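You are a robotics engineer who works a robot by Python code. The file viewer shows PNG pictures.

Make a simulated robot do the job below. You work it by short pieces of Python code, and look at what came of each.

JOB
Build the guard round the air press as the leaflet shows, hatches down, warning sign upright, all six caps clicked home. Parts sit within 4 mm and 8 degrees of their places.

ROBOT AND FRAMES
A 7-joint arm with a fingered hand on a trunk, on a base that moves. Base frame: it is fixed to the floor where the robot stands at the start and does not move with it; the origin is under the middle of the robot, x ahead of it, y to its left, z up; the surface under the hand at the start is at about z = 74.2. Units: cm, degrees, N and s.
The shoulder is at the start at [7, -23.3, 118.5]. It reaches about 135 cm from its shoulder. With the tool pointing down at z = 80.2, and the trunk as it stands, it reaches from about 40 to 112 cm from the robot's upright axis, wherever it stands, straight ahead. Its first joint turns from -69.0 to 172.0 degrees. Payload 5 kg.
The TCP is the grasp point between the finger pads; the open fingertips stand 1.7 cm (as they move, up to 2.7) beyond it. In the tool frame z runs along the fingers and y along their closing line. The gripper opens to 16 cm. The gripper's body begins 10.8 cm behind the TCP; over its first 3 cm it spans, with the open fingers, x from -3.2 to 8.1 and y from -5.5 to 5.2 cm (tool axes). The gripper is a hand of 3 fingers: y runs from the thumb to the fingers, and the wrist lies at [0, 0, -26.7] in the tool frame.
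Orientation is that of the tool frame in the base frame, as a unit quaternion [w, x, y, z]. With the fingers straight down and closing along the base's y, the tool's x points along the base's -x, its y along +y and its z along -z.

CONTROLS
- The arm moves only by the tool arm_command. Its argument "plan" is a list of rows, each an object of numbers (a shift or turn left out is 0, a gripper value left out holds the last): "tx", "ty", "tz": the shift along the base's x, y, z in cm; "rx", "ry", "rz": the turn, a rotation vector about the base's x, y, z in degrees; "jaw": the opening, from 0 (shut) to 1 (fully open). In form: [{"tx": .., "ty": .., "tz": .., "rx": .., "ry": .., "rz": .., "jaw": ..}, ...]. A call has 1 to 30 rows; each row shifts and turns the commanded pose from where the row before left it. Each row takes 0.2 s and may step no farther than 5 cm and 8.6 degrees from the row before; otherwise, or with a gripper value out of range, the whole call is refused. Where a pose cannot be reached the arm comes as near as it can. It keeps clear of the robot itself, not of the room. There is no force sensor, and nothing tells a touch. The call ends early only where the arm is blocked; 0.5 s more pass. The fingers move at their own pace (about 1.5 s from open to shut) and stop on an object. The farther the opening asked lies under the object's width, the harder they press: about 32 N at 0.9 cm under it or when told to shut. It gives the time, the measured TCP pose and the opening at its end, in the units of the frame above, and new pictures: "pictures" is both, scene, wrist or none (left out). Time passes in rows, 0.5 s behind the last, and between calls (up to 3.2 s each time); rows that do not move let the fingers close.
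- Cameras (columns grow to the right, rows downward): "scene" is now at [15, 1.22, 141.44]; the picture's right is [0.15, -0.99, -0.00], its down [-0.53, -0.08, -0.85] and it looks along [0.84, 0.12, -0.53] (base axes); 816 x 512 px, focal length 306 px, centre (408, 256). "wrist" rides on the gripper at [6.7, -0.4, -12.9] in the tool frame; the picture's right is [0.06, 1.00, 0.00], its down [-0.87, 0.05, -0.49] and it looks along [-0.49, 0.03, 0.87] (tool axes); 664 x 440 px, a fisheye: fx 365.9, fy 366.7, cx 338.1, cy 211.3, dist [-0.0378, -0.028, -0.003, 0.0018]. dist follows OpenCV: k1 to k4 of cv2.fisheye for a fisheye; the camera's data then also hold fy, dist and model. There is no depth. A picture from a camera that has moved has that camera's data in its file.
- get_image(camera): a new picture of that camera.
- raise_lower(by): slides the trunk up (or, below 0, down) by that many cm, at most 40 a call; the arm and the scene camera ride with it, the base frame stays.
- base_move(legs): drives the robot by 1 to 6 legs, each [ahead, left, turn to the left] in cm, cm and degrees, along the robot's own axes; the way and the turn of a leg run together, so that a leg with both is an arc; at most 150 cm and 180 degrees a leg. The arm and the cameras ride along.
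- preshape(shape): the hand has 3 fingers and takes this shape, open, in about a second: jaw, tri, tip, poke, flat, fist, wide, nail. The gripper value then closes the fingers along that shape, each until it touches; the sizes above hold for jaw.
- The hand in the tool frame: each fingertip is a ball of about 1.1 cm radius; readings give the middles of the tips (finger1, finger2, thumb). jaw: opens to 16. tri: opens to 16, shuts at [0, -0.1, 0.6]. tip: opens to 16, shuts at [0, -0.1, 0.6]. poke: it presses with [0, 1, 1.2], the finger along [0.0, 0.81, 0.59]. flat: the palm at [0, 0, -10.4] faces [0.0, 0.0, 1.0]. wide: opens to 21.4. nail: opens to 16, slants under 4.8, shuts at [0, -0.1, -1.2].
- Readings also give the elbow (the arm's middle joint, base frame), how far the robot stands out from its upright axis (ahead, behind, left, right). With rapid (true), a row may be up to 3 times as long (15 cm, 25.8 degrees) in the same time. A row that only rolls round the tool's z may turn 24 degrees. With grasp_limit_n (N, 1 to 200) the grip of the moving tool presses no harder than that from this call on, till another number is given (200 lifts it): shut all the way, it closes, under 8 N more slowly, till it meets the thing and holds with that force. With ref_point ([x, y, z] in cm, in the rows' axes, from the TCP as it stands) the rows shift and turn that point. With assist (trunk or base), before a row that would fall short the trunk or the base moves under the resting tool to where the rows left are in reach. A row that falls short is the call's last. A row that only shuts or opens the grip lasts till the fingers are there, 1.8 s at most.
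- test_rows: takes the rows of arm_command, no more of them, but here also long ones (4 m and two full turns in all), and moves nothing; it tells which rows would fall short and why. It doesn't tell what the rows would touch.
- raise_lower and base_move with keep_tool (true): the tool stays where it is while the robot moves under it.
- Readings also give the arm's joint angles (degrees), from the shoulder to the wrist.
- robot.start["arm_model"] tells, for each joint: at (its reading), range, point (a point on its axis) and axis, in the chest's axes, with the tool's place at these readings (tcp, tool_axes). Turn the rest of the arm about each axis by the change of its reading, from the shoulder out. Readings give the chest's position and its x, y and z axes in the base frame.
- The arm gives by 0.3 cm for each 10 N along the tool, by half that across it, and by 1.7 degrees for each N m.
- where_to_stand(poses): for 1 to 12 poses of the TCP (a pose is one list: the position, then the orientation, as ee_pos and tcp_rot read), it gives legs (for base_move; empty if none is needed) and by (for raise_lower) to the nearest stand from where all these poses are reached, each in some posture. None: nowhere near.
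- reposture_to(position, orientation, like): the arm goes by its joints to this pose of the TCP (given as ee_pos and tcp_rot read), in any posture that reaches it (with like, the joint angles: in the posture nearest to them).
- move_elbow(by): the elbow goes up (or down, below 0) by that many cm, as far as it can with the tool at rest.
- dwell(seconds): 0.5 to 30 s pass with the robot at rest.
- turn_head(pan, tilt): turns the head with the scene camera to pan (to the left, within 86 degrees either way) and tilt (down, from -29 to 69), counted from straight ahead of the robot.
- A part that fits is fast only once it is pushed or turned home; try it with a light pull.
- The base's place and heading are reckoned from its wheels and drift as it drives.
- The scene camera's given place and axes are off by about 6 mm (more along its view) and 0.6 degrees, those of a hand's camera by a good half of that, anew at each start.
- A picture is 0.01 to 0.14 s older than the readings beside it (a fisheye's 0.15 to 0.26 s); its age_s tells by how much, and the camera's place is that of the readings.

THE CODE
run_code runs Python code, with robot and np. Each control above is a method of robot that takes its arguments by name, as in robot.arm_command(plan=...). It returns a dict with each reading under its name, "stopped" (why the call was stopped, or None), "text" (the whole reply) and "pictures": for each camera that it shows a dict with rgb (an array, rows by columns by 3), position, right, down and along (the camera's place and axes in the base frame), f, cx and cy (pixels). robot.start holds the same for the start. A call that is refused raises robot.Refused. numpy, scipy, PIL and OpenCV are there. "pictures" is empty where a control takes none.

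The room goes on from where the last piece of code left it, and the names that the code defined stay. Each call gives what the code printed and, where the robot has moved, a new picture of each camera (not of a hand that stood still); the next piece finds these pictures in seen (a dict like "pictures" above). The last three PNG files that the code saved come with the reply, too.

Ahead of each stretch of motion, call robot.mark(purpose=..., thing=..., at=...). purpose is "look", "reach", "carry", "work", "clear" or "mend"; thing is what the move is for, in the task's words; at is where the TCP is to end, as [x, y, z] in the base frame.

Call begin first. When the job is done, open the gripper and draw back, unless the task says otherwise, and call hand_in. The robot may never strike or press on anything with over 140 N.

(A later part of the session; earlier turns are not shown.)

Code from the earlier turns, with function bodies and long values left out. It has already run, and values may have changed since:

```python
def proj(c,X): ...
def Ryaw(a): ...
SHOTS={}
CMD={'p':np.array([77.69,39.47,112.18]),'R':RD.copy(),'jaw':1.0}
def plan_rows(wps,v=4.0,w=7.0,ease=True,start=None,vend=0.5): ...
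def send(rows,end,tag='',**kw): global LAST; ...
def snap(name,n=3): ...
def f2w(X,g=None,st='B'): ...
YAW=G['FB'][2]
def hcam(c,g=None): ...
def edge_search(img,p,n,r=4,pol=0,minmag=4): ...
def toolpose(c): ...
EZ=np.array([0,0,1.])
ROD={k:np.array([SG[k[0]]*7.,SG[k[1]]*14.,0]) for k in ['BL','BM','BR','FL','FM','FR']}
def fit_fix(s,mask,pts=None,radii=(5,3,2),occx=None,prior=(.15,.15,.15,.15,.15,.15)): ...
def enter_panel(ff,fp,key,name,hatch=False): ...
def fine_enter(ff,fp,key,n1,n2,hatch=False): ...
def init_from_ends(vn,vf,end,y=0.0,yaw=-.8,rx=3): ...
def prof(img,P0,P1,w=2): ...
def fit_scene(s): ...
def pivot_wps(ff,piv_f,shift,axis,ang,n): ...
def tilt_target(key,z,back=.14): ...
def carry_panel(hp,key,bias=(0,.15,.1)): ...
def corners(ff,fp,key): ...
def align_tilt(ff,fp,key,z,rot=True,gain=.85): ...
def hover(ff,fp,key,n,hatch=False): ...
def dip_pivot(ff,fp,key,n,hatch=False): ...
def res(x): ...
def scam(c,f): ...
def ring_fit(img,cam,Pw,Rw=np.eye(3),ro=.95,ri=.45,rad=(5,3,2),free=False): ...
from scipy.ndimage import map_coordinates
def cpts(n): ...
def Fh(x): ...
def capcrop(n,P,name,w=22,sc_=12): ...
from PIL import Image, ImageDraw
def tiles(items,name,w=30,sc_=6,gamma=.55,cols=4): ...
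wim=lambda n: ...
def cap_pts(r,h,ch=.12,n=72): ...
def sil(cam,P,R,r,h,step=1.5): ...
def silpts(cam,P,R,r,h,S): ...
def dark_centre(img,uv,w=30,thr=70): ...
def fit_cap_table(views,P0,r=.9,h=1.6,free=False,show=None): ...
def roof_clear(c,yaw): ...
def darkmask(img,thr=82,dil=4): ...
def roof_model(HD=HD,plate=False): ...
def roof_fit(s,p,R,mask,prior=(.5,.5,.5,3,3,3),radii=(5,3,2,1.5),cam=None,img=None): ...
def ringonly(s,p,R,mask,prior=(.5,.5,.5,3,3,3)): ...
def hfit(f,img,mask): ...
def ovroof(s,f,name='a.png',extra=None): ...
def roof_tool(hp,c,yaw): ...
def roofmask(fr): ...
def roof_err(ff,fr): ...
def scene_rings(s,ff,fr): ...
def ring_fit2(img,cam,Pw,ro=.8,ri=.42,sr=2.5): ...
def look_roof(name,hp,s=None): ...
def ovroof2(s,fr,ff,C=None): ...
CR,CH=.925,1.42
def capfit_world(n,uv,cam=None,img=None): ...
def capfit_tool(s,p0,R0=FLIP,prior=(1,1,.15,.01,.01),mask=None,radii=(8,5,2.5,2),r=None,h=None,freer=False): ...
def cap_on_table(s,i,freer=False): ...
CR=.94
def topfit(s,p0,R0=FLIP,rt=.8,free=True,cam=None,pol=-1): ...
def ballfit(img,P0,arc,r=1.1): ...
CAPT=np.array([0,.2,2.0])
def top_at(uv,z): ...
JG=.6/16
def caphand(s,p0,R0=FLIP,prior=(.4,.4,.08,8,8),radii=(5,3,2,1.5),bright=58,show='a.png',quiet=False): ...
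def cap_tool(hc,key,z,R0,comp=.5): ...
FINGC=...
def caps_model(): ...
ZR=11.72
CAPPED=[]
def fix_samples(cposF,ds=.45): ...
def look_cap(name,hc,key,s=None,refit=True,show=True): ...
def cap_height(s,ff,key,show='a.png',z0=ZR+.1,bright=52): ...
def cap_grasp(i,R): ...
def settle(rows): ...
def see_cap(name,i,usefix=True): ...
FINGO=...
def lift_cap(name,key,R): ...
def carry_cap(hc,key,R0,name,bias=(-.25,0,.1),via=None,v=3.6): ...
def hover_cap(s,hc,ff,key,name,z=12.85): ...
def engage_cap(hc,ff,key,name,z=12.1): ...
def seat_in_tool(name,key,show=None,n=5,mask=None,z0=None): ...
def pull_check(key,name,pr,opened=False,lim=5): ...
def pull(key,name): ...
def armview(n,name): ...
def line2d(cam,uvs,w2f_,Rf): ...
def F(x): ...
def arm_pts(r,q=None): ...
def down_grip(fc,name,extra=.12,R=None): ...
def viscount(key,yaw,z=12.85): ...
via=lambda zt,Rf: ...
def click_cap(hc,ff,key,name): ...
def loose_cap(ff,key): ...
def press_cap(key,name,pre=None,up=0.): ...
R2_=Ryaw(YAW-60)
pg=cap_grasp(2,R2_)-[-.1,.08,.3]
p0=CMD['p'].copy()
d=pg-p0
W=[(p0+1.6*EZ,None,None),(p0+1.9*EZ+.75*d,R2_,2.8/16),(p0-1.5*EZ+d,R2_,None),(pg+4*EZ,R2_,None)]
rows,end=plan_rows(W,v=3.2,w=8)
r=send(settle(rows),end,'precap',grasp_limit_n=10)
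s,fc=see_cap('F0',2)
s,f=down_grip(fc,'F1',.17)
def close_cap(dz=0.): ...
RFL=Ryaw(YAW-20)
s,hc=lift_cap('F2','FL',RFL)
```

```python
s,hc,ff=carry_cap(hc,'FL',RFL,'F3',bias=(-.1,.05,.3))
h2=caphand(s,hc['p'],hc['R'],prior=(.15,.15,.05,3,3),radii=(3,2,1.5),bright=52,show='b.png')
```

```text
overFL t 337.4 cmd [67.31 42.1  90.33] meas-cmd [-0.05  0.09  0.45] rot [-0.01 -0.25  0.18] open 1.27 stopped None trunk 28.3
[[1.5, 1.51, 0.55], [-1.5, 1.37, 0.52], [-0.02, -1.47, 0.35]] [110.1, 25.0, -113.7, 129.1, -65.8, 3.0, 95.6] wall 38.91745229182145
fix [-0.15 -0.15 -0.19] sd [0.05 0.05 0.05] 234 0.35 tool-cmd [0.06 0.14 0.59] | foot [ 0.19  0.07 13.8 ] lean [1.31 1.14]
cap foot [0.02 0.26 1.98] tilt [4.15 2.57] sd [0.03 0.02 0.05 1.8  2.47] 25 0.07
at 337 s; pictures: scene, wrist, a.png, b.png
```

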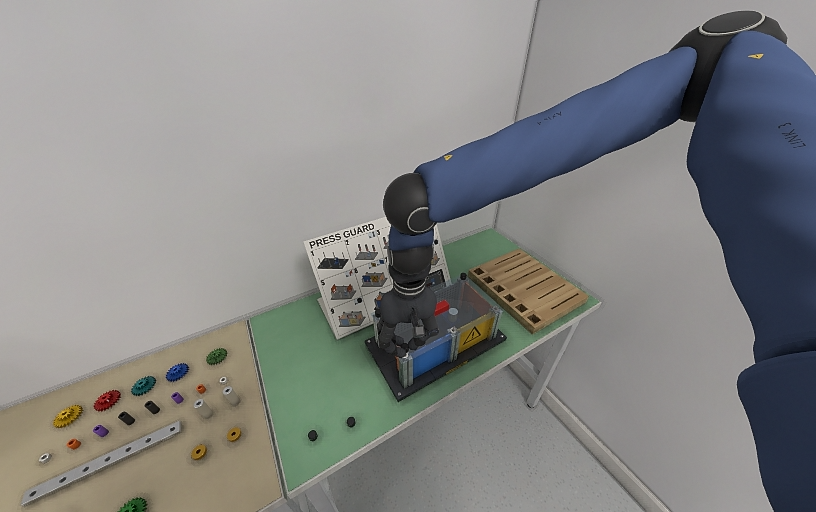

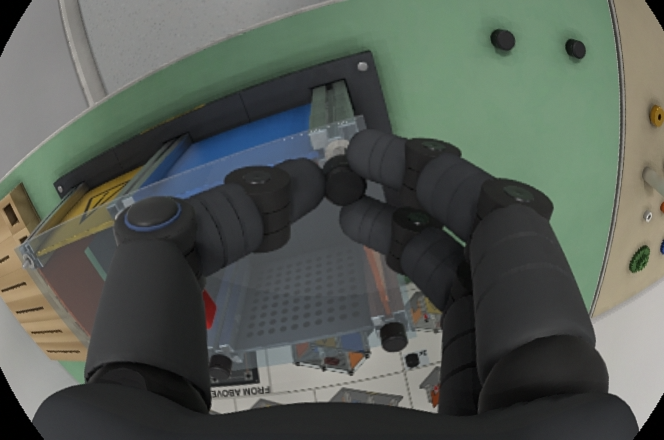

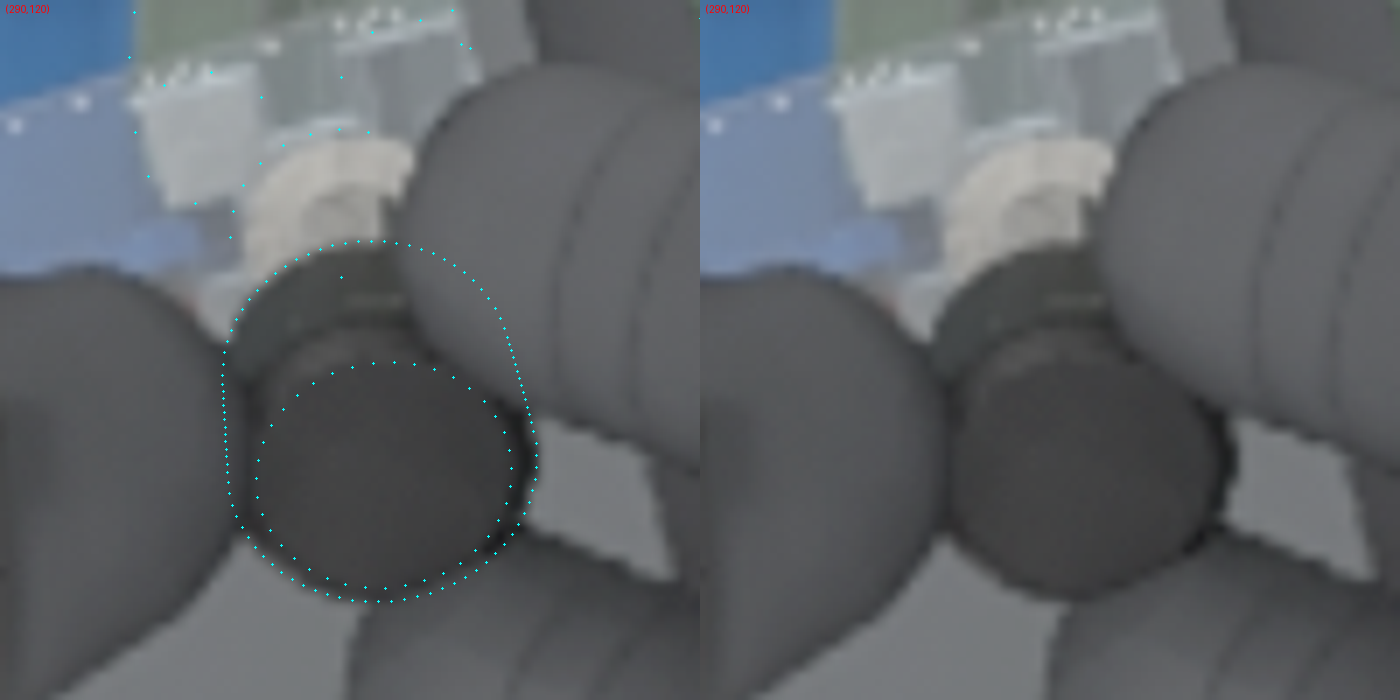

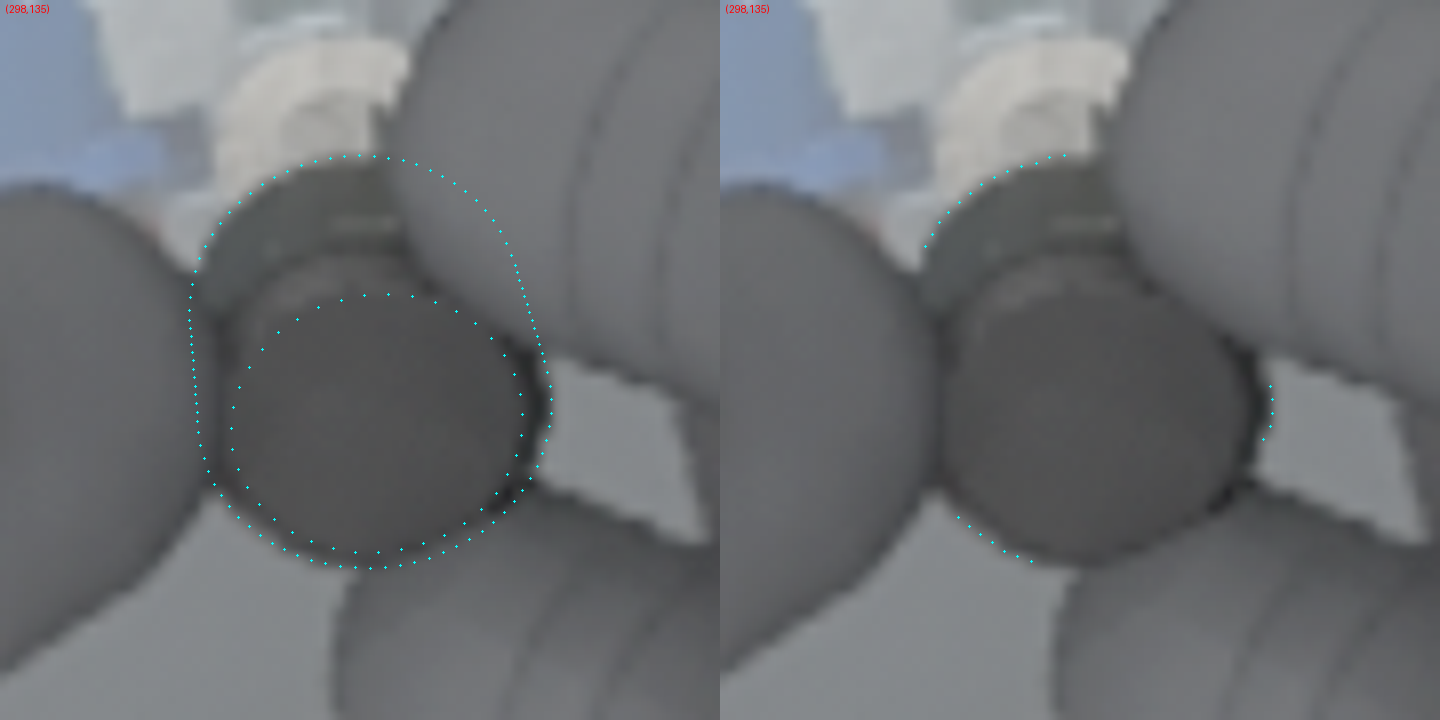

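```python
hc=h2
cap_height(s,ff,'BL','c.png',z0=ZR)
s,hc,ff=hover_cap(s,hc,ff,'FL','F4')
cap_height(s,ff,'BL',None,z0=ZR)
assert np.hypot(*ff['e'][:2])<.2 and ff['e'][2]>12.62
s,hc,ff=engage_cap(hc,ff,'FL','F5',z=12.15)
cap_height(s,ff,'BL',None,z0=ZR)
```

```text
BL cap offset [0.01 0.01 0.13] 100
err [ 0.19  0.07 13.8 ]
hover t 338.4 cmd [67.14 42.01 89.38] meas-cmd [-0.09 -0.04  0.35] rot [-0.02 -0.36  0.06] open 1.16 stopped None trunk 28.3
[[1.5, 1.51, 0.55], [-1.46, 1.48, 0.63], [-0.03, -1.37, 0.34]]
fix [ 0.06  0.01 -0.16] sd [0.05 0.05 0.05] 224 0.36 tool-cmd [0.06 0.14 0.42] | foot [-0.01 -0.01 12.67] lean [1.81 1.9 ]
BL cap offset [0.02 0.01 0.15] 102
engage t 339.3 cmd [67.14 42.02 88.85] meas-cmd [0.06 0.04 0.23] rot [-0.02 -0.36  0.06] open 1.15 stopped None trunk 28.3
[[1.5, 1.51, 0.55], [-1.59, 1.43, 0.42], [-0.03, -1.37, 0.34]]
fix [-0.06 -0.04 -0.13] sd [0.05 0.05 0.05] 220 0.36 tool-cmd [0.   0.19 0.39] | foot [-0.04  0.06 12.12] lean [1.53 2.03]
BL cap offset [0.01 0.04 0.14] 97
at 339 s; pictures: scene, wrist, c.png, a.png
```

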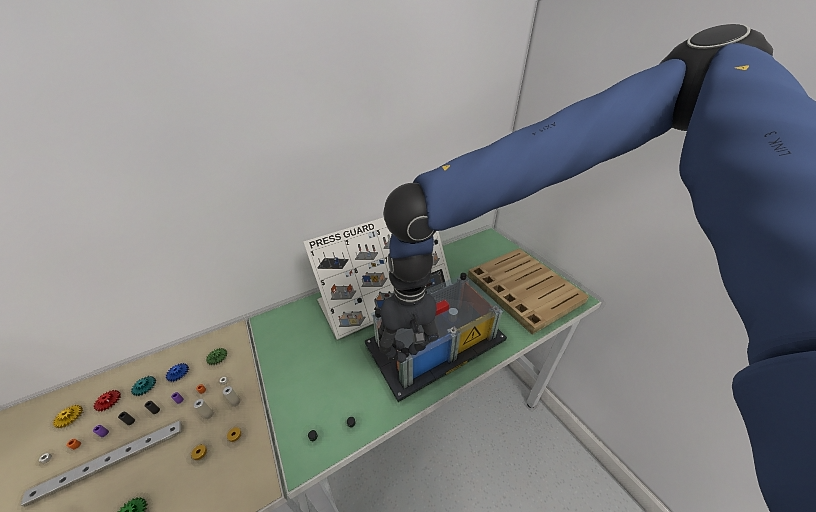

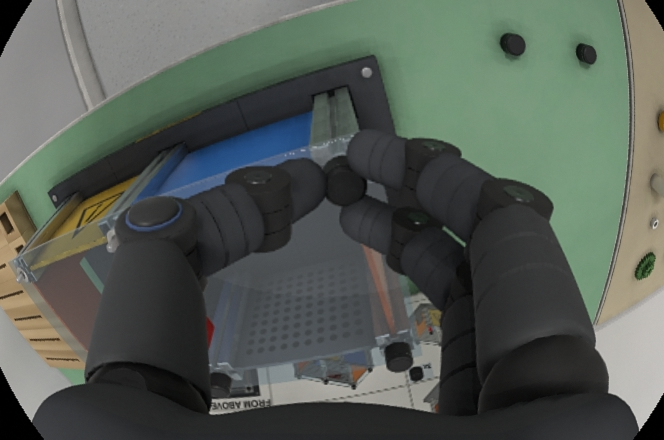

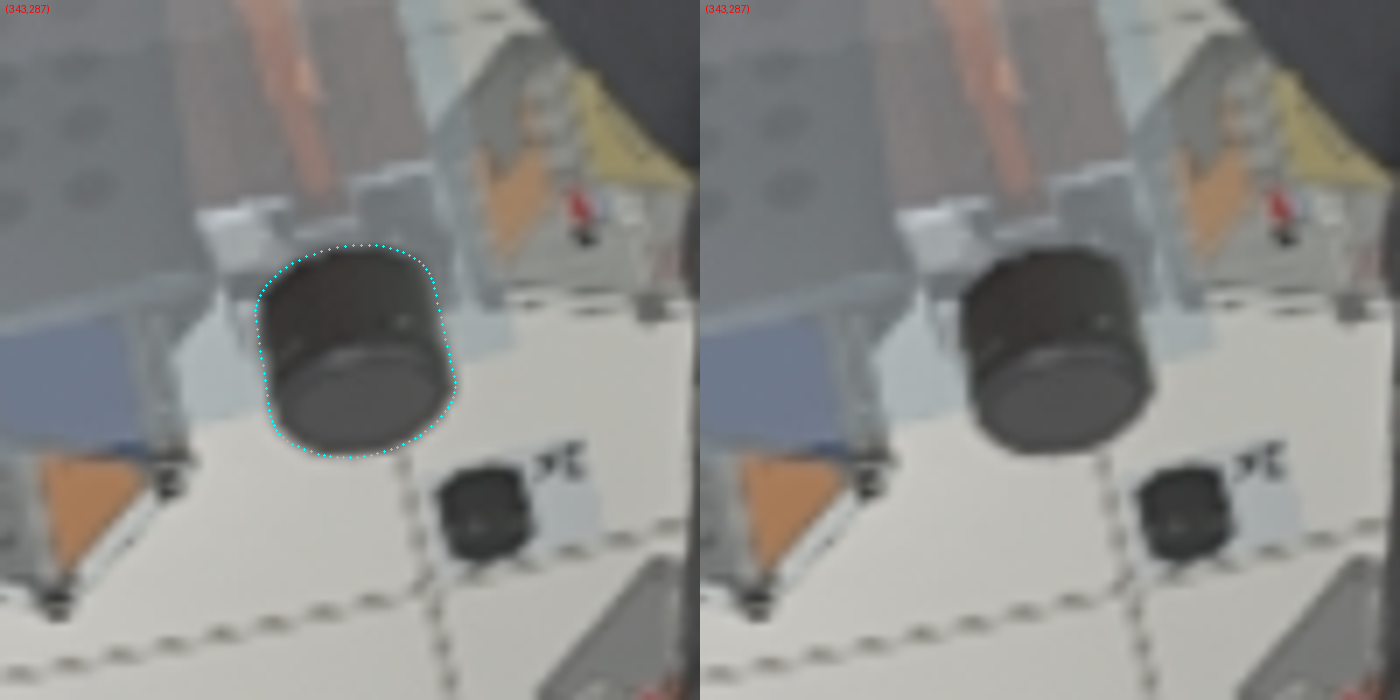

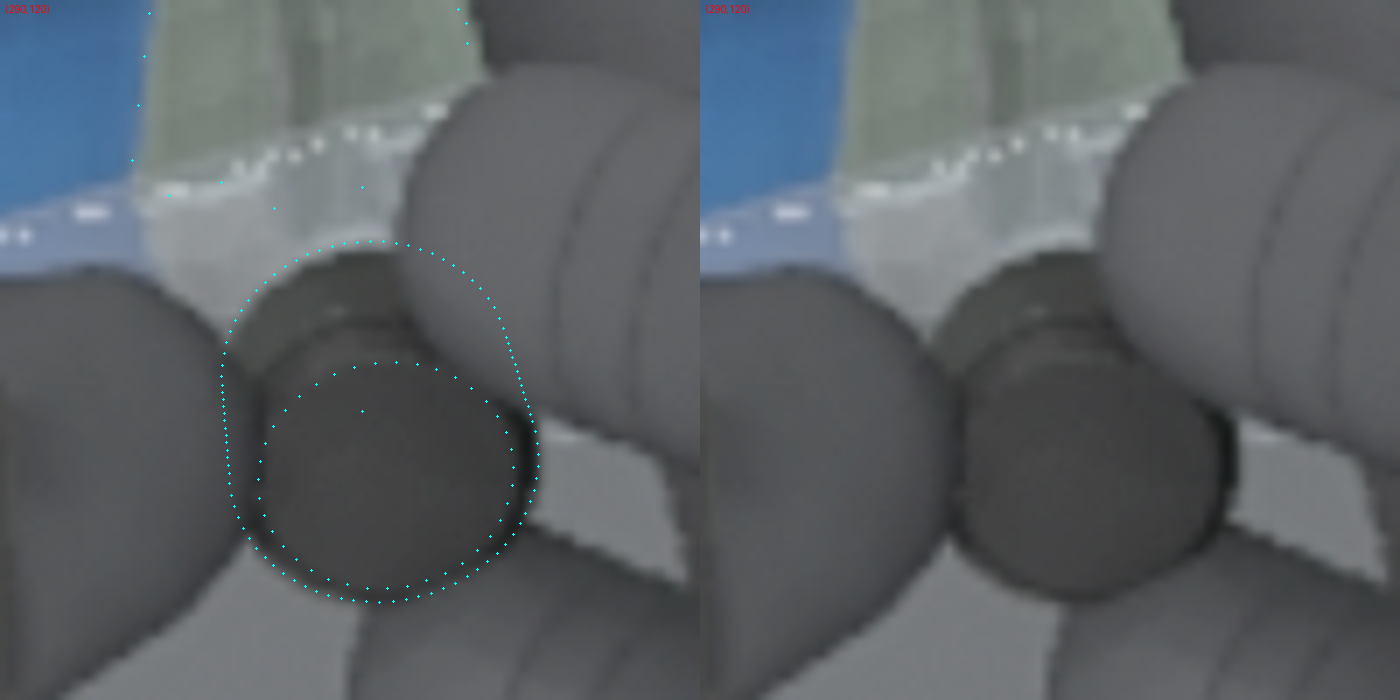

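```python
loose_cap(ff,'FL')
pr,x=press_cap('FL','F6')
```

```text
loose t 341.0 cmd [67.17 42.   89.72] meas-cmd [-0.03  0.15  0.29] rot [-0.02 -0.36  0.06] open 1.7 stopped None trunk 28.3
F6a seat in tool [0.   0.24 3.15] tool-cmd [-0.01  0.15  0.29] 214
FL cap offset [0.05 0.03 0.19] 74
click t 342.9 cmd [67.17 42.   88.43] meas-cmd [-0.11  0.19  1.29] rot [ 0.28 -0.74 -0.05] open 0.02 stopped None trunk 28.3
[[1.47, 0.7, 0.59], [-1.49, 0.79, 0.7], [-0.01, -1.08, 0.41]]
F6b seat in tool [0.04 0.09 2.89] tool-cmd [0.04 0.28 1.32] 213
FL cap offset [0.   0.01 0.17] 11
reopen t 344.6 cmd [67.17 42.02 88.5 ] meas-cmd [-0.2   0.04  0.39] rot [-0.13 -0.35 -0.17] open 1.97 stopped None trunk 28.3
light t 346.1 cmd [67.17 42.02 88.5 ] meas-cmd [-0.14  0.05  0.47] rot [-0.14 -0.35 -0.06] open 1.21 stopped None trunk 28.3
[[1.48, 1.34, 0.58], [-1.47, 1.68, 0.56], [-0.03, -1.54, 0.39]]
F6d seat in tool [-0.04  0.26  1.97] tool-cmd [-0.03  0.16  0.33] 207
FL cap offset [0.02 0.05 0.11] 37
at 346 s; pictures: scene, wrist, c.png, b.png
```

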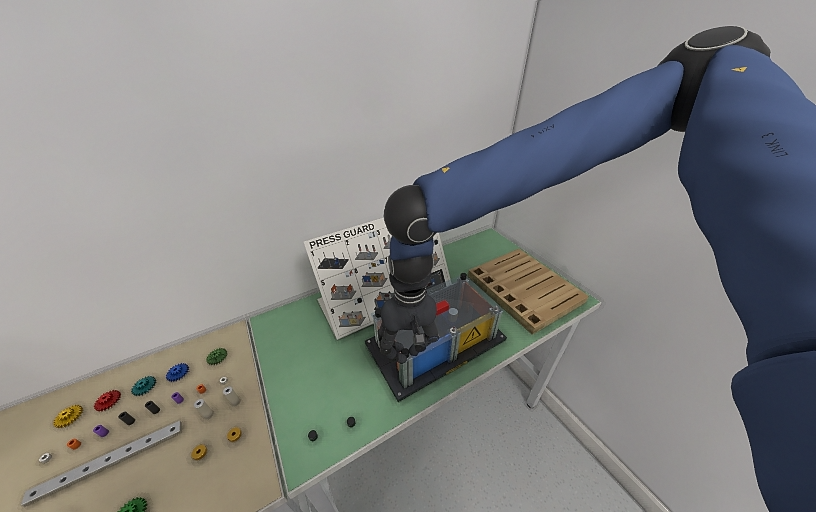

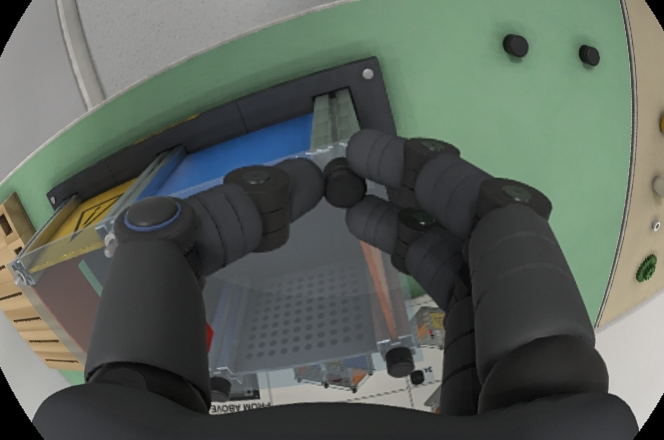

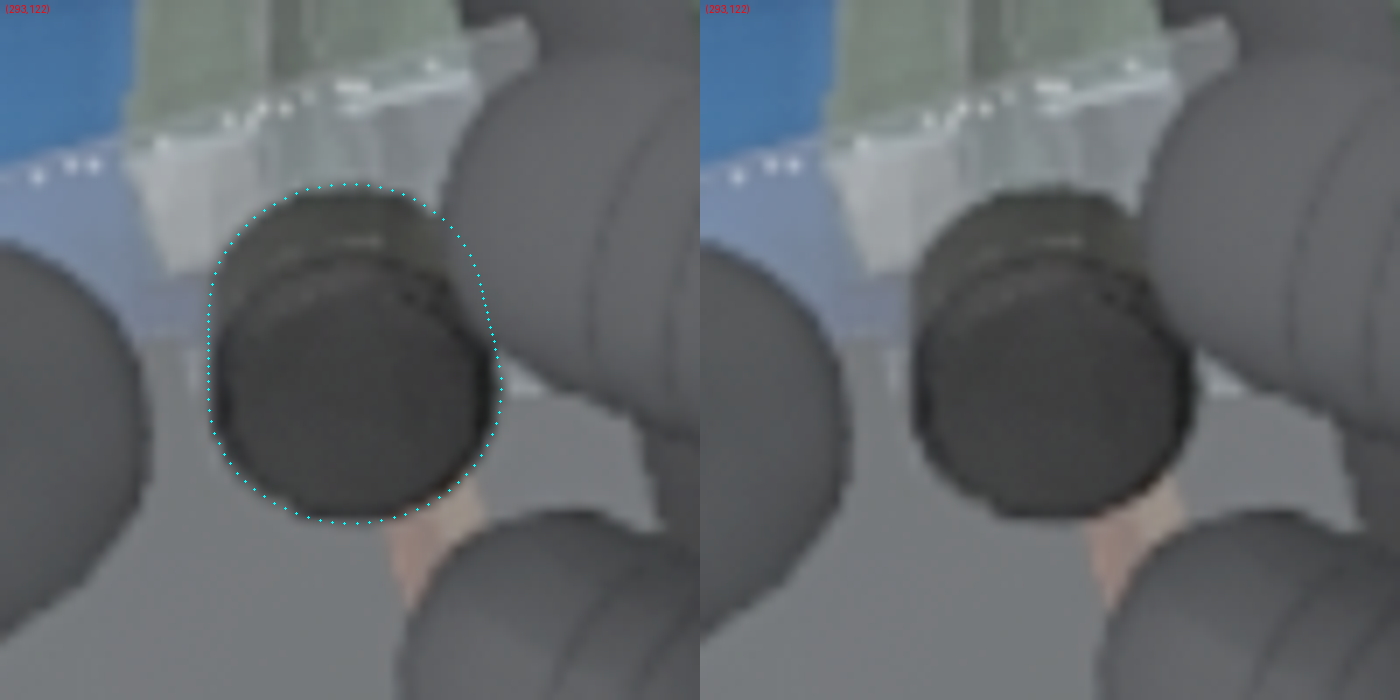

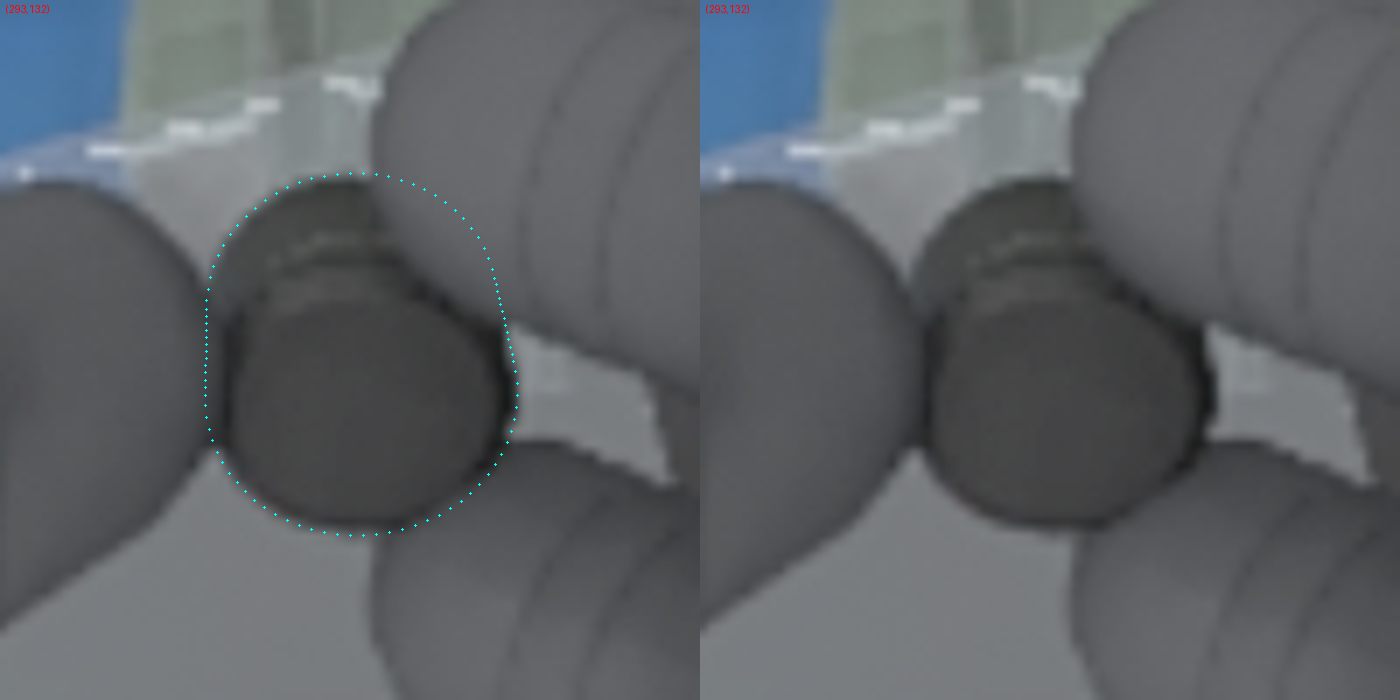

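```python
pr,x=pull('FL','F6')
```

```text
pull t 347.4 cmd [67.17 42.02 89.4 ] meas-cmd [0.   0.11 0.26] rot [-0.02 -0.36 -0.17] open 0.99 stopped None trunk 28.3
[[1.5, 1.26, 0.64], [-1.52, 1.41, 0.45], [-0.03, -1.54, 0.39]]
F6e seat in tool [-0.03  0.34  2.82] tool-cmd [-0.06  0.05  0.27] 203
FL cap offset [0.03 0.04 0.15] 38
at 347 s; pictures: scene, wrist, a.png
```

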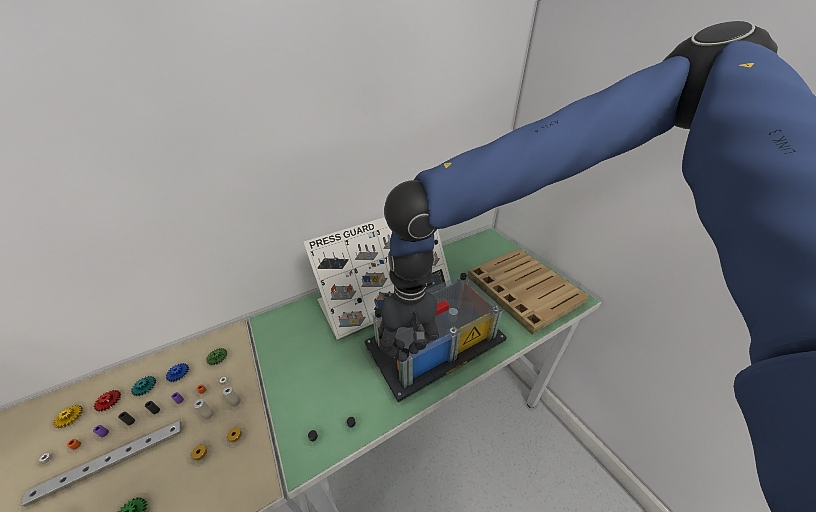

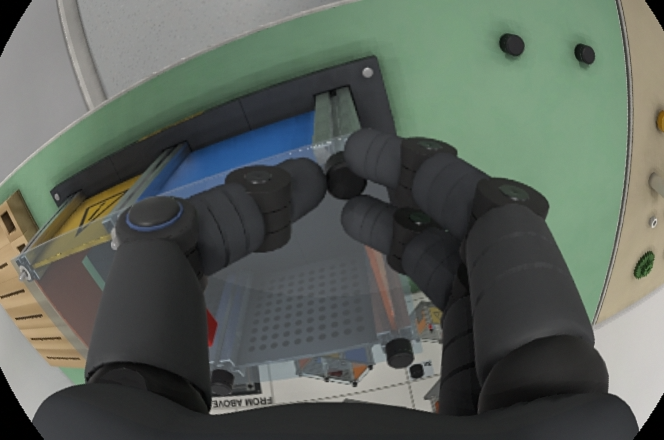

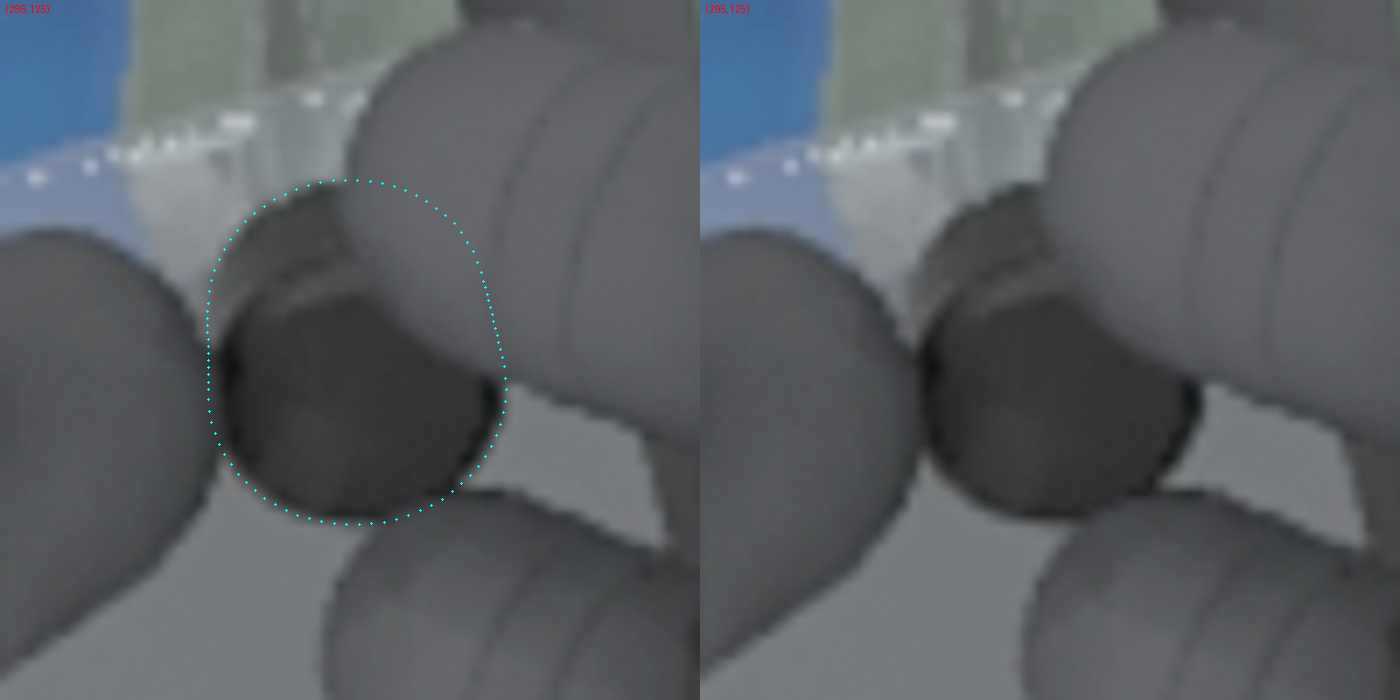

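```python
FFC={}
def ffof(n,capped):
    global CAPPED
    keep=CAPPED;CAPPED=capped
    try: f=fit_fix(SHOTS[n],FINGC|FINGO)
    finally: CAPPED=keep
    return f
def arcs(n,key,capped):
    f=FFC.get(n) or ffof(n,capped);FFC[n]=f;c=f['cam'];img=wim(n);I=np.eye(3);P=f2w(ROD[key]+[0,0,ZR]);gm=img.astype(float)[...,1]
    S=sil(c,P,I,CR,CH,step=.7);uv=silpts(c,P,I,CR,CH,S);dz=((silpts(c,P+.1*EZ,I,CR,CH,S)-uv)*S[3]).sum(1)/.1
    q,ok,_=edge_search(img,uv,S[3],4,np.ones(len(uv)),5);o=q+2.5*S[3];ok&=map_coordinates(gm,[o[:,1],o[:,0]],order=1)>52
    r=((q-uv)*S[3]).sum(1);ang=np.degrees(np.arctan2(S[3][:,1],S[3][:,0]))%360;out=[]
    for a0,a1 in ((225,255),(95,125),(-10+360,360),(0,25)):
        k=ok&(ang>a0)&(ang<a1);out.append((round(float(np.median(r[k])),2),int(k.sum())) if k.any() else None)
    k1=(ang>225)&(ang<255);k2=(ang>95)&(ang<125)
    z=None
    if out[0] and out[1]: z=round((out[1][0]-out[0][0])/(dz[k2].mean()-dz[k1].mean()),3)
    return z,out
order=['BR','BM','BL','FL']
for key,ns in (('BR',['C14','C16','C17','C18']),('BM',['D6a','D6c','D6d','D6e','D7d','D7e']),('BL',['E6a','E6d','E6e']),('FL',['F6a','F6d','F6e'])):
    for n in ns: print(key,n,arcs(n,key,order[:order.index(key)+1]))
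```

```text
BR C14 (np.float64(0.06), [(-0.63, 14), (0.31, 12), None, (0.87, 10)])
BR C16 (np.float64(0.012), [(-0.27, 14), (-0.07, 14), (0.41, 4), (0.2, 10)])
BR C17 (np.float64(-0.002), [(-0.16, 14), (-0.2, 14), (0.32, 4), (0.33, 10)])
BR C18 (np.float64(-0.008), [(-0.35, 14), (-0.48, 14), None, (0.09, 7)])
BM D6a (np.float64(0.083), [(-0.33, 12), (0.93, 12), None, (-0.14, 8)])
BM D6c (np.float64(0.012), [(-0.21, 12), (-0.01, 12), (0.09, 4), (0.12, 10)])
BM D6d (np.float64(0.019), [(-0.26, 12), (0.06, 12), (-0.43, 4), (-0.31, 8)])
BM D6e (np.float64(0.017), [(-0.29, 12), (-0.02, 12), (0.02, 2), (0.07, 10)])
BM D7d (np.float64(0.011), [(-0.18, 14), (-0.0, 12), (-0.36, 4), (-0.25, 10)])
BM D7e (np.float64(0.011), [(0.1, 14), (0.27, 8), None, (-0.16, 4)])
BL E6a (np.float64(0.188), [(-1.43, 12), (1.68, 12), (-0.43, 19), (1.07, 10)])
BL E6d (np.float64(0.081), [(-0.86, 12), (0.61, 14), (0.23, 12), (0.41, 7)])
BL E6e (np.float64(0.144), [(-1.39, 12), (1.01, 10), None, (0.76, 8)])
FL F6a (np.float64(0.224), [(-2.03, 14), (1.53, 14), (0.38, 2), (1.38, 10)])
FL F6d (np.float64(0.122), [(-1.5, 14), (0.71, 14), (1.52, 2), (1.63, 8)])
FL F6e (np.float64(0.206), [(-1.95, 14), (1.46, 14), None, (1.59, 8)])
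at 347 s; pictures: none, as the robot has not moved
```

```python
def rectify(n,key,z,half=2.6,res=.0125):
    c=FFC[n]['cam'];R=FFC[n]['tR'];ex=R[:,1].copy();ex[2]=0;ex/=np.linalg.norm(ex);ey=-np.cross(ex,EZ)*-1
    ey=-R[:,0].copy();ey[2]=0;ey/=np.linalg.norm(ey)
    g=np.arange(-half,half,res);U,V=np.meshgrid(g,g);P=f2w(ROD[key]+[0,0,z])+U.reshape(-1,1)*ex+V.reshape(-1,1)*ey
    uv=proj(c,P);im=wim(n).astype(float)
    return np.stack([map_coordinates(im[...,k],[uv[:,1],uv[:,0]],order=3) for k in range(3)],1).reshape(len(g),len(g),3)
def strip(items,name,gamma=.65):
    ims=[]
    for n,key in items:
        a=rectify(n,key,11.5);t=Image.fromarray((255*(np.clip(a,0,255)/255)**gamma).astype(np.uint8));d=ImageDraw.Draw(t);d.text((3,3),n,fill=(255,0,0))
        for y in range(8,416,40): d.line([(0,y),(416,y)],fill=(0,255,255) if y==208 else (255,255,0),width=1) if 0 else [d.point((x,y),fill=(255,0,0)) for x in range(0,416,4)]
        ims.append(t)
    cols=3;out=Image.new('RGB',(416*cols,416*((len(ims)+cols-1)//cols)))
    for i,t in enumerate(ims): out.paste(t,(416*(i%cols),416*(i//cols)))
    out.save(name)
strip([('E6a','BL'),('E6d','BL'),('E6e','BL'),('F6a','FL'),('F6d','FL'),('F6e','FL')],'a.png')
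strip([('C14','BR'),('C17','BR'),('C18','BR'),('D6a','BM'),('D7d','BM'),('D7e','BM')],'b.png')
```

```text
at 347 s; pictures: a.png, b.png
```

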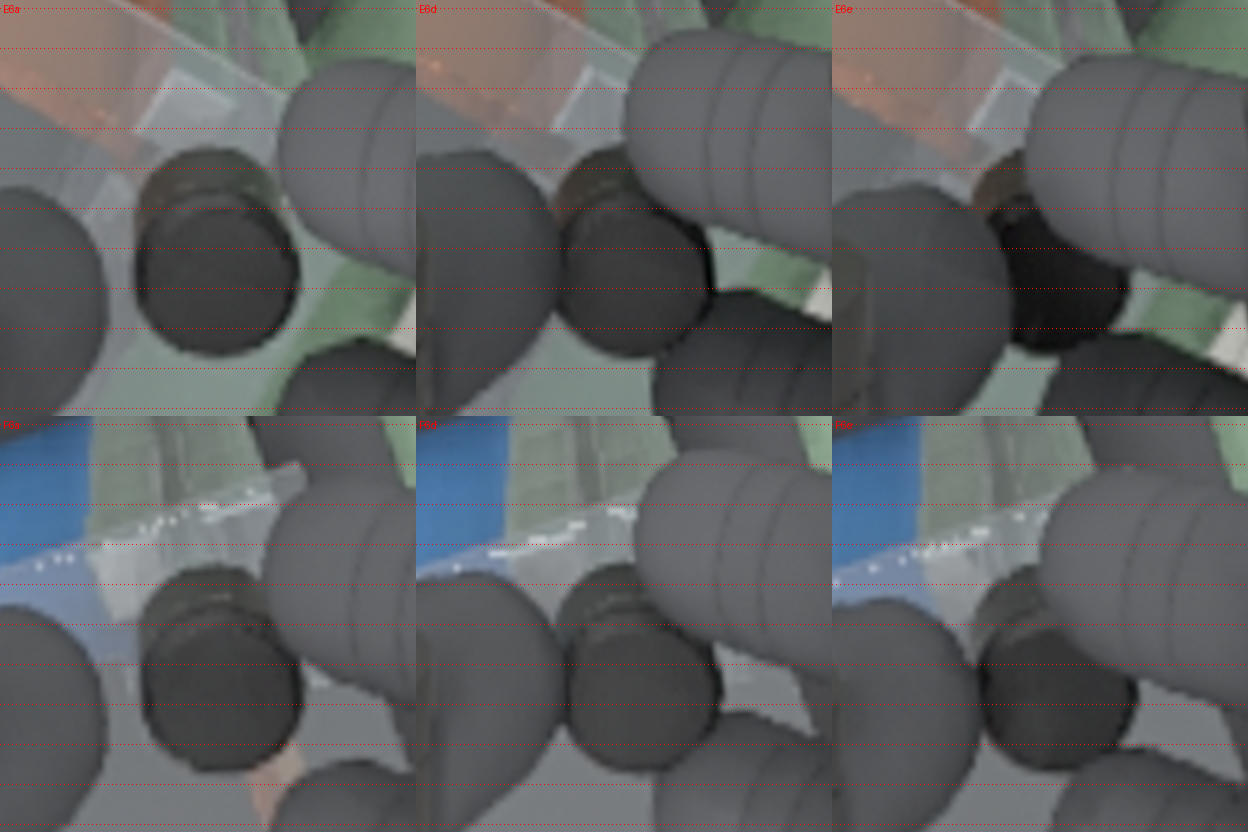

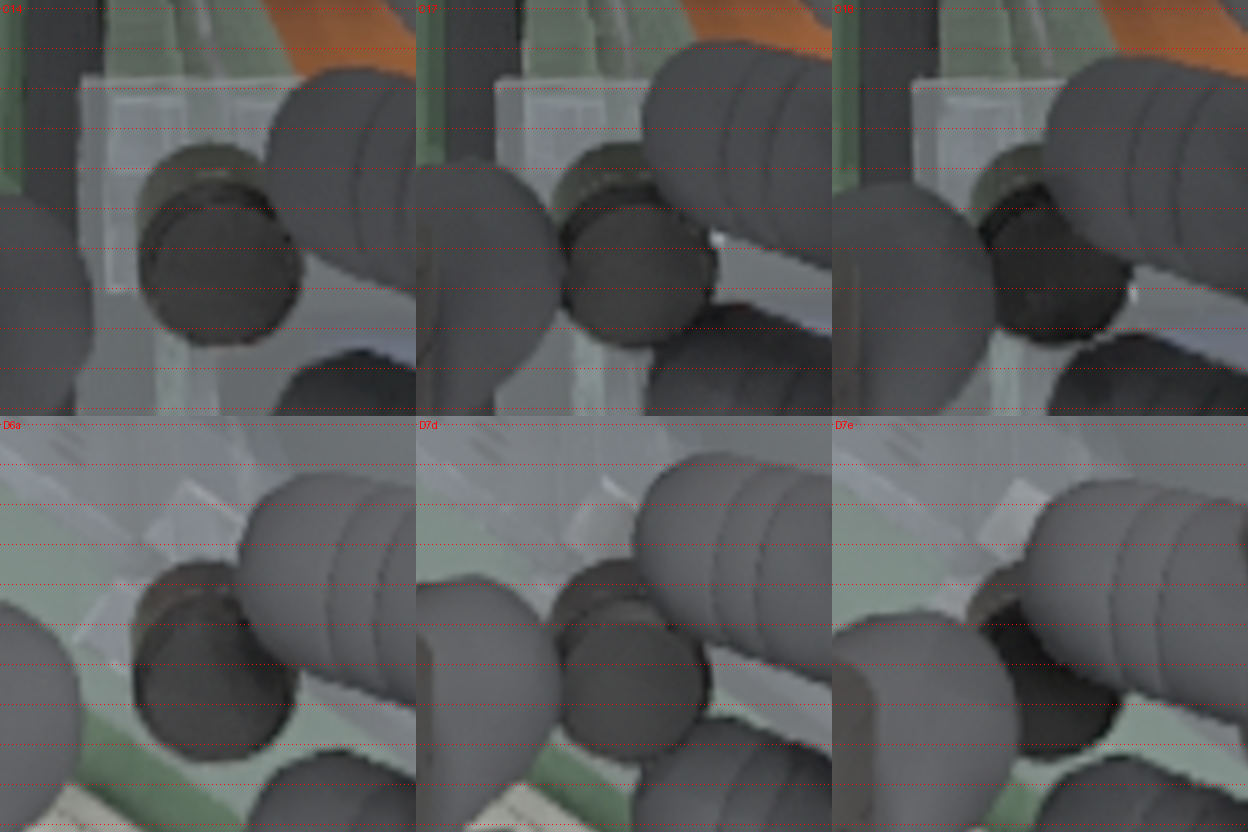

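```python
CAPPED.append('FL')
R1_=Ryaw(YAW-20);pg=cap_grasp(1,R1_)-[-.05,.1,.25]
robot.mark(purpose='reach',thing='cap',at=list(pg))
p0=CMD['p'].copy();d=pg-p0;d[2]=0
W=[(p0+1.6*EZ,None,None),(p0+1.8*EZ+.45*d,R1_,2.8/16),(p0-2.5*EZ+.9*d,R1_,None),(pg+4*EZ,R1_,None)]
rows,end=plan_rows(W,v=3.4,w=8);r=send(settle(rows),end,'precap',grasp_limit_n=10);print(r['fingertips'],r['joint angles'])
s,fc=see_cap('G0',1)
```

```text
precap t 349.7 cmd [63.36 57.55 79.52] meas-cmd [-0.15 -0.03  0.41] rot [ 0.17 -0.59 -0.05] open 2.83 stopped None trunk 28.3
[[1.44, 2.42, 0.61], [-1.49, 2.45, 0.66], [-0.05, -2.66, 0.51]] [99.9, 5.1, -115.2, 124.9, -64.6, -5.9, 110.7]
fix [-0.11  0.09  0.1 ] [0.07 0.07 0.07] 88 0.71
cap pred [0.14 0.25 6.04] found [0.03 0.3  6.04] 82 0.14 by size [0.01 0.3  6.08] tool-cmd [0.02 0.01 0.29]
at 350 s; pictures: scene, wrist, a.png
```

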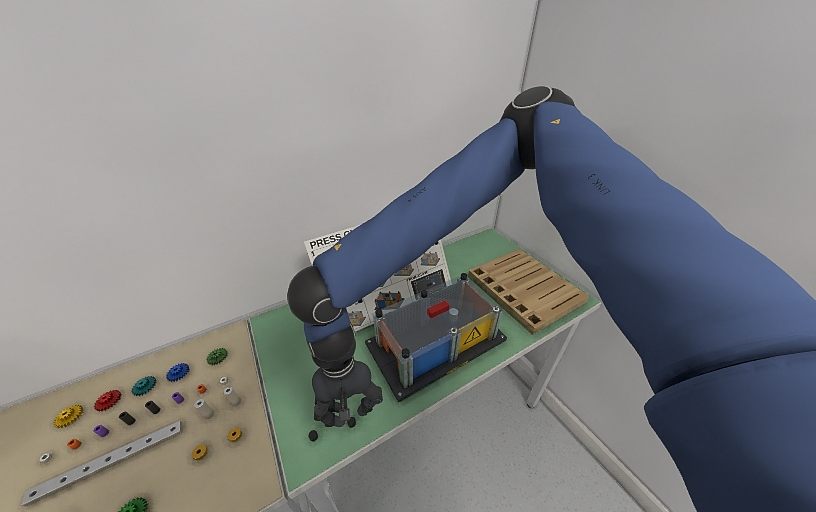

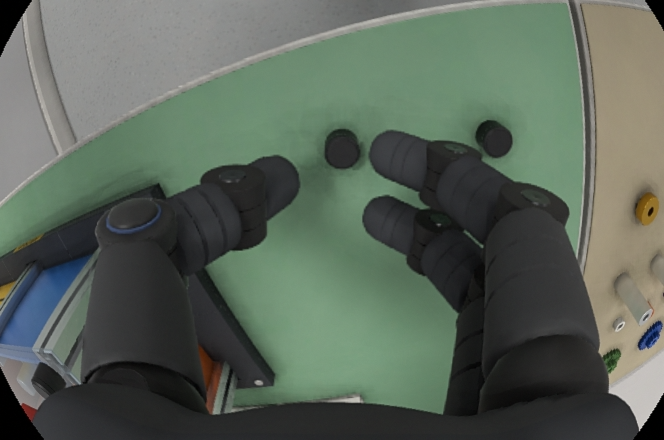

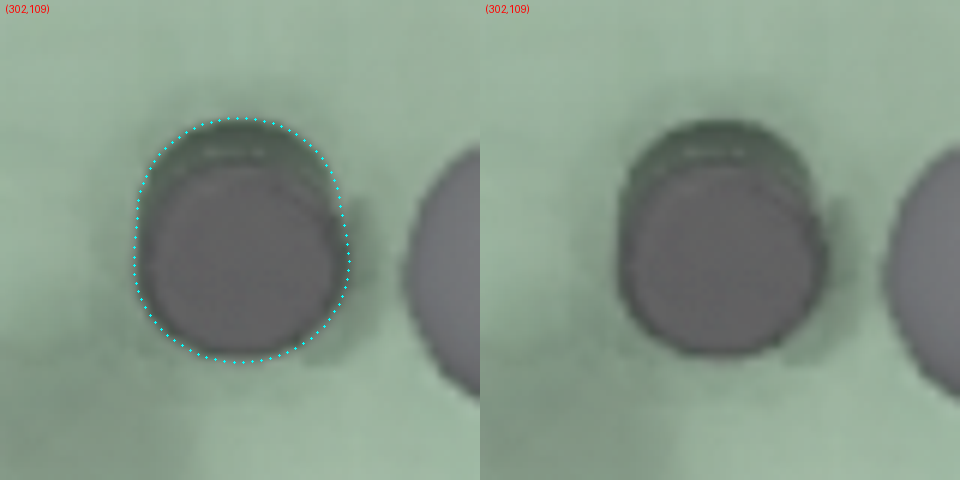

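```python
fc['p'][2]=6.08
s,f=down_grip(fc,'G1',.12)
assert np.abs(f['p'][:2]-CAPT[:2]).max()<.3
r=send([dict(jaw=JG,tz=0.001),dict(tz=-.001),dict(tz=.001),dict(tz=-.001)],dict(jaw=JG),'grip',grasp_limit_n=5);print(r['fingertips'])
snap('G1d',4)
RFM=Ryaw(YAW-20)
s,hc=lift_cap('G2','FM',RFM)
```

```text
down t 350.7 cmd [63.35 57.65 75.32] meas-cmd [0.01 0.15 0.44] rot [ 0.07 -0.47 -0.05] open 2.89 stopped None trunk 28.3
extra z error 0.030000000000001137
top [0.03 0.02 0.6 ] 0.828 48
grip t 351.9 cmd [63.35 57.65 75.32] meas-cmd [0.06 0.17 0.42] rot [ 0.17 -0.59  0.07] open 2.15 stopped None trunk 28.3
[[1.57, 1.69, 0.47], [-1.46, 1.79, 0.48], [0.02, -1.96, 0.22]]
lift t 353.2 cmd [63.35 57.65 79.32] meas-cmd [-0.1  -0.05  0.22] rot [-0.06 -0.57 -0.05] open 0.86 stopped None trunk 28.3
[[1.47, 1.44, 0.57], [-1.46, 1.39, 0.61], [0.0, -1.5, 0.41]]
numpy/_core/fromnumeric.py:3860: RuntimeWarning: Mean of empty slice.
  return _methods._mean(a, axis=axis, dtype=dtype,
numpy/_core/_methods.py:144: RuntimeWarning: invalid value encountered in scalar divide
  ret = ret.dtype.type(ret / rcount)
cap foot [0.   0.25 2.  ] tilt [0. 0.] sd [0.4  0.4  0.08 8.   8.  ] 0 nan
at 353 s; pictures: scene, wrist, a.png
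```

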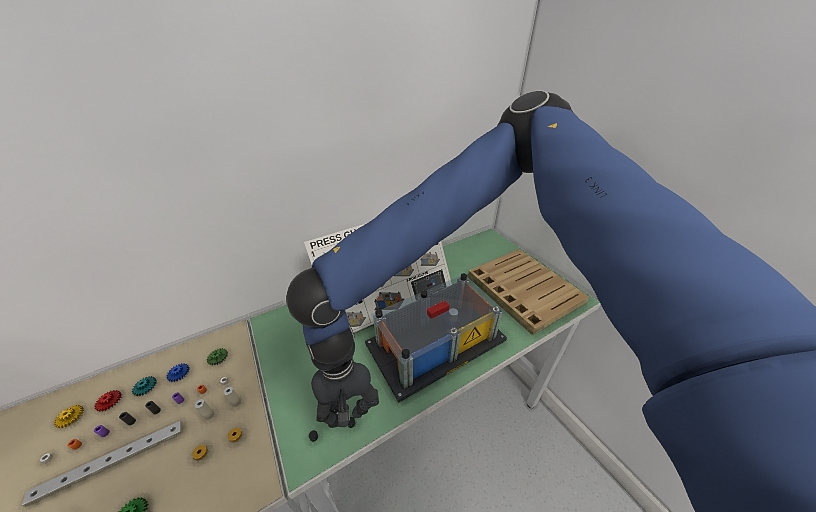

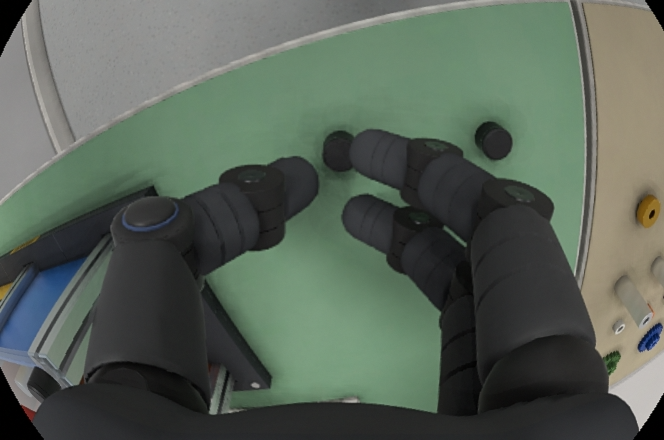

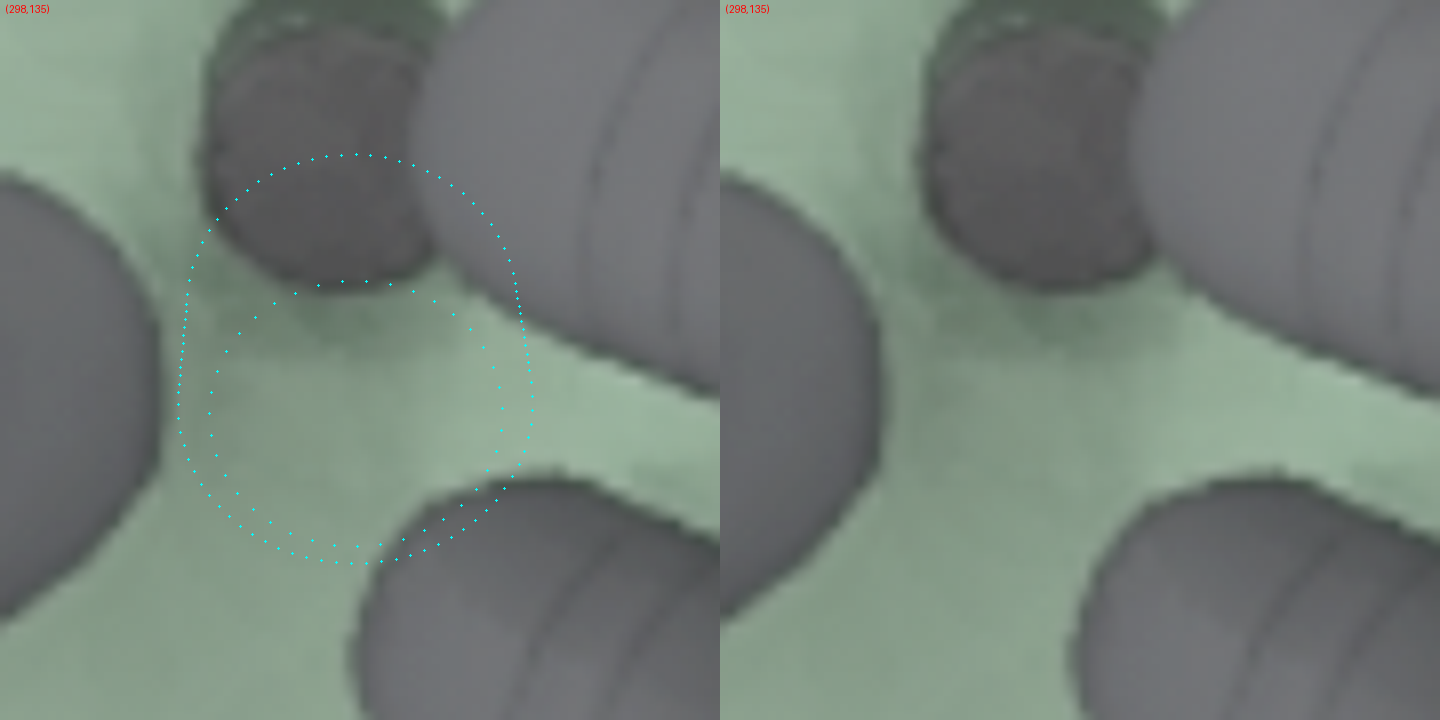

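```python
tp,tR=toolpose(hcam(s['wrist']))
fc=capfit_tool(s,np.array([.05,.15,5.85]),tR.T,prior=(1,1,.02,.01,.01),mask=FINGC,radii=(6,3,2));print(fc['p'],fc['n'],fc['med'])
robot.mark(purpose='mend',thing='cap',at=list(CMD['p']-4*EZ))
d=CMD['R']@np.r_[np.array([.03,.1])-CAPT[:2],0];d[2]=0
p0=CMD['p'].copy()
rows,end=plan_rows([(p0-1*EZ+d,None,1.9/16),(p0-3.93*EZ+d,None,None)],v=1.3);r=send(rows,end,'down')
s=snap('G3',4);f=topfit(s,np.r_[CAPT[:2],2.02-CH],rt=.77);print('top',f['p'],round(f['rt'],3),f['n'])
r=send([dict(jaw=JG,tz=0.001),dict(tz=-.001),dict(tz=.001),dict(tz=-.001)],dict(jaw=JG),'grip',grasp_limit_n=5);print(r['fingertips'])
s=snap('G3d',4)
tiles([(wim(n),345,182,n) for n in ('G3d','F6d','E6d','D7d')],'a.png',w=40,sc_=7,cols=2,gamma=.6)
```

```text
[-0.04  0.22  5.85] 29 0.10718023619548864
down t 354.5 cmd [63.3  57.56 75.39] meas-cmd [-0.1  -0.01  0.58] rot [-0.06 -0.57 -0.05] open 1.93 stopped None trunk 28.3
top [0.09 0.32 0.6 ] 0.822 48
grip t 355.5 cmd [63.3  57.56 75.39] meas-cmd [-0.12 -0.03  0.54] rot [-0.18 -0.56 -0.05] open 1.01 stopped None trunk 28.3
[[1.52, 1.42, 0.63], [-1.54, 1.38, 0.57], [-0.09, -1.6, 0.32]]
at 356 s; pictures: scene, wrist, a.png
```

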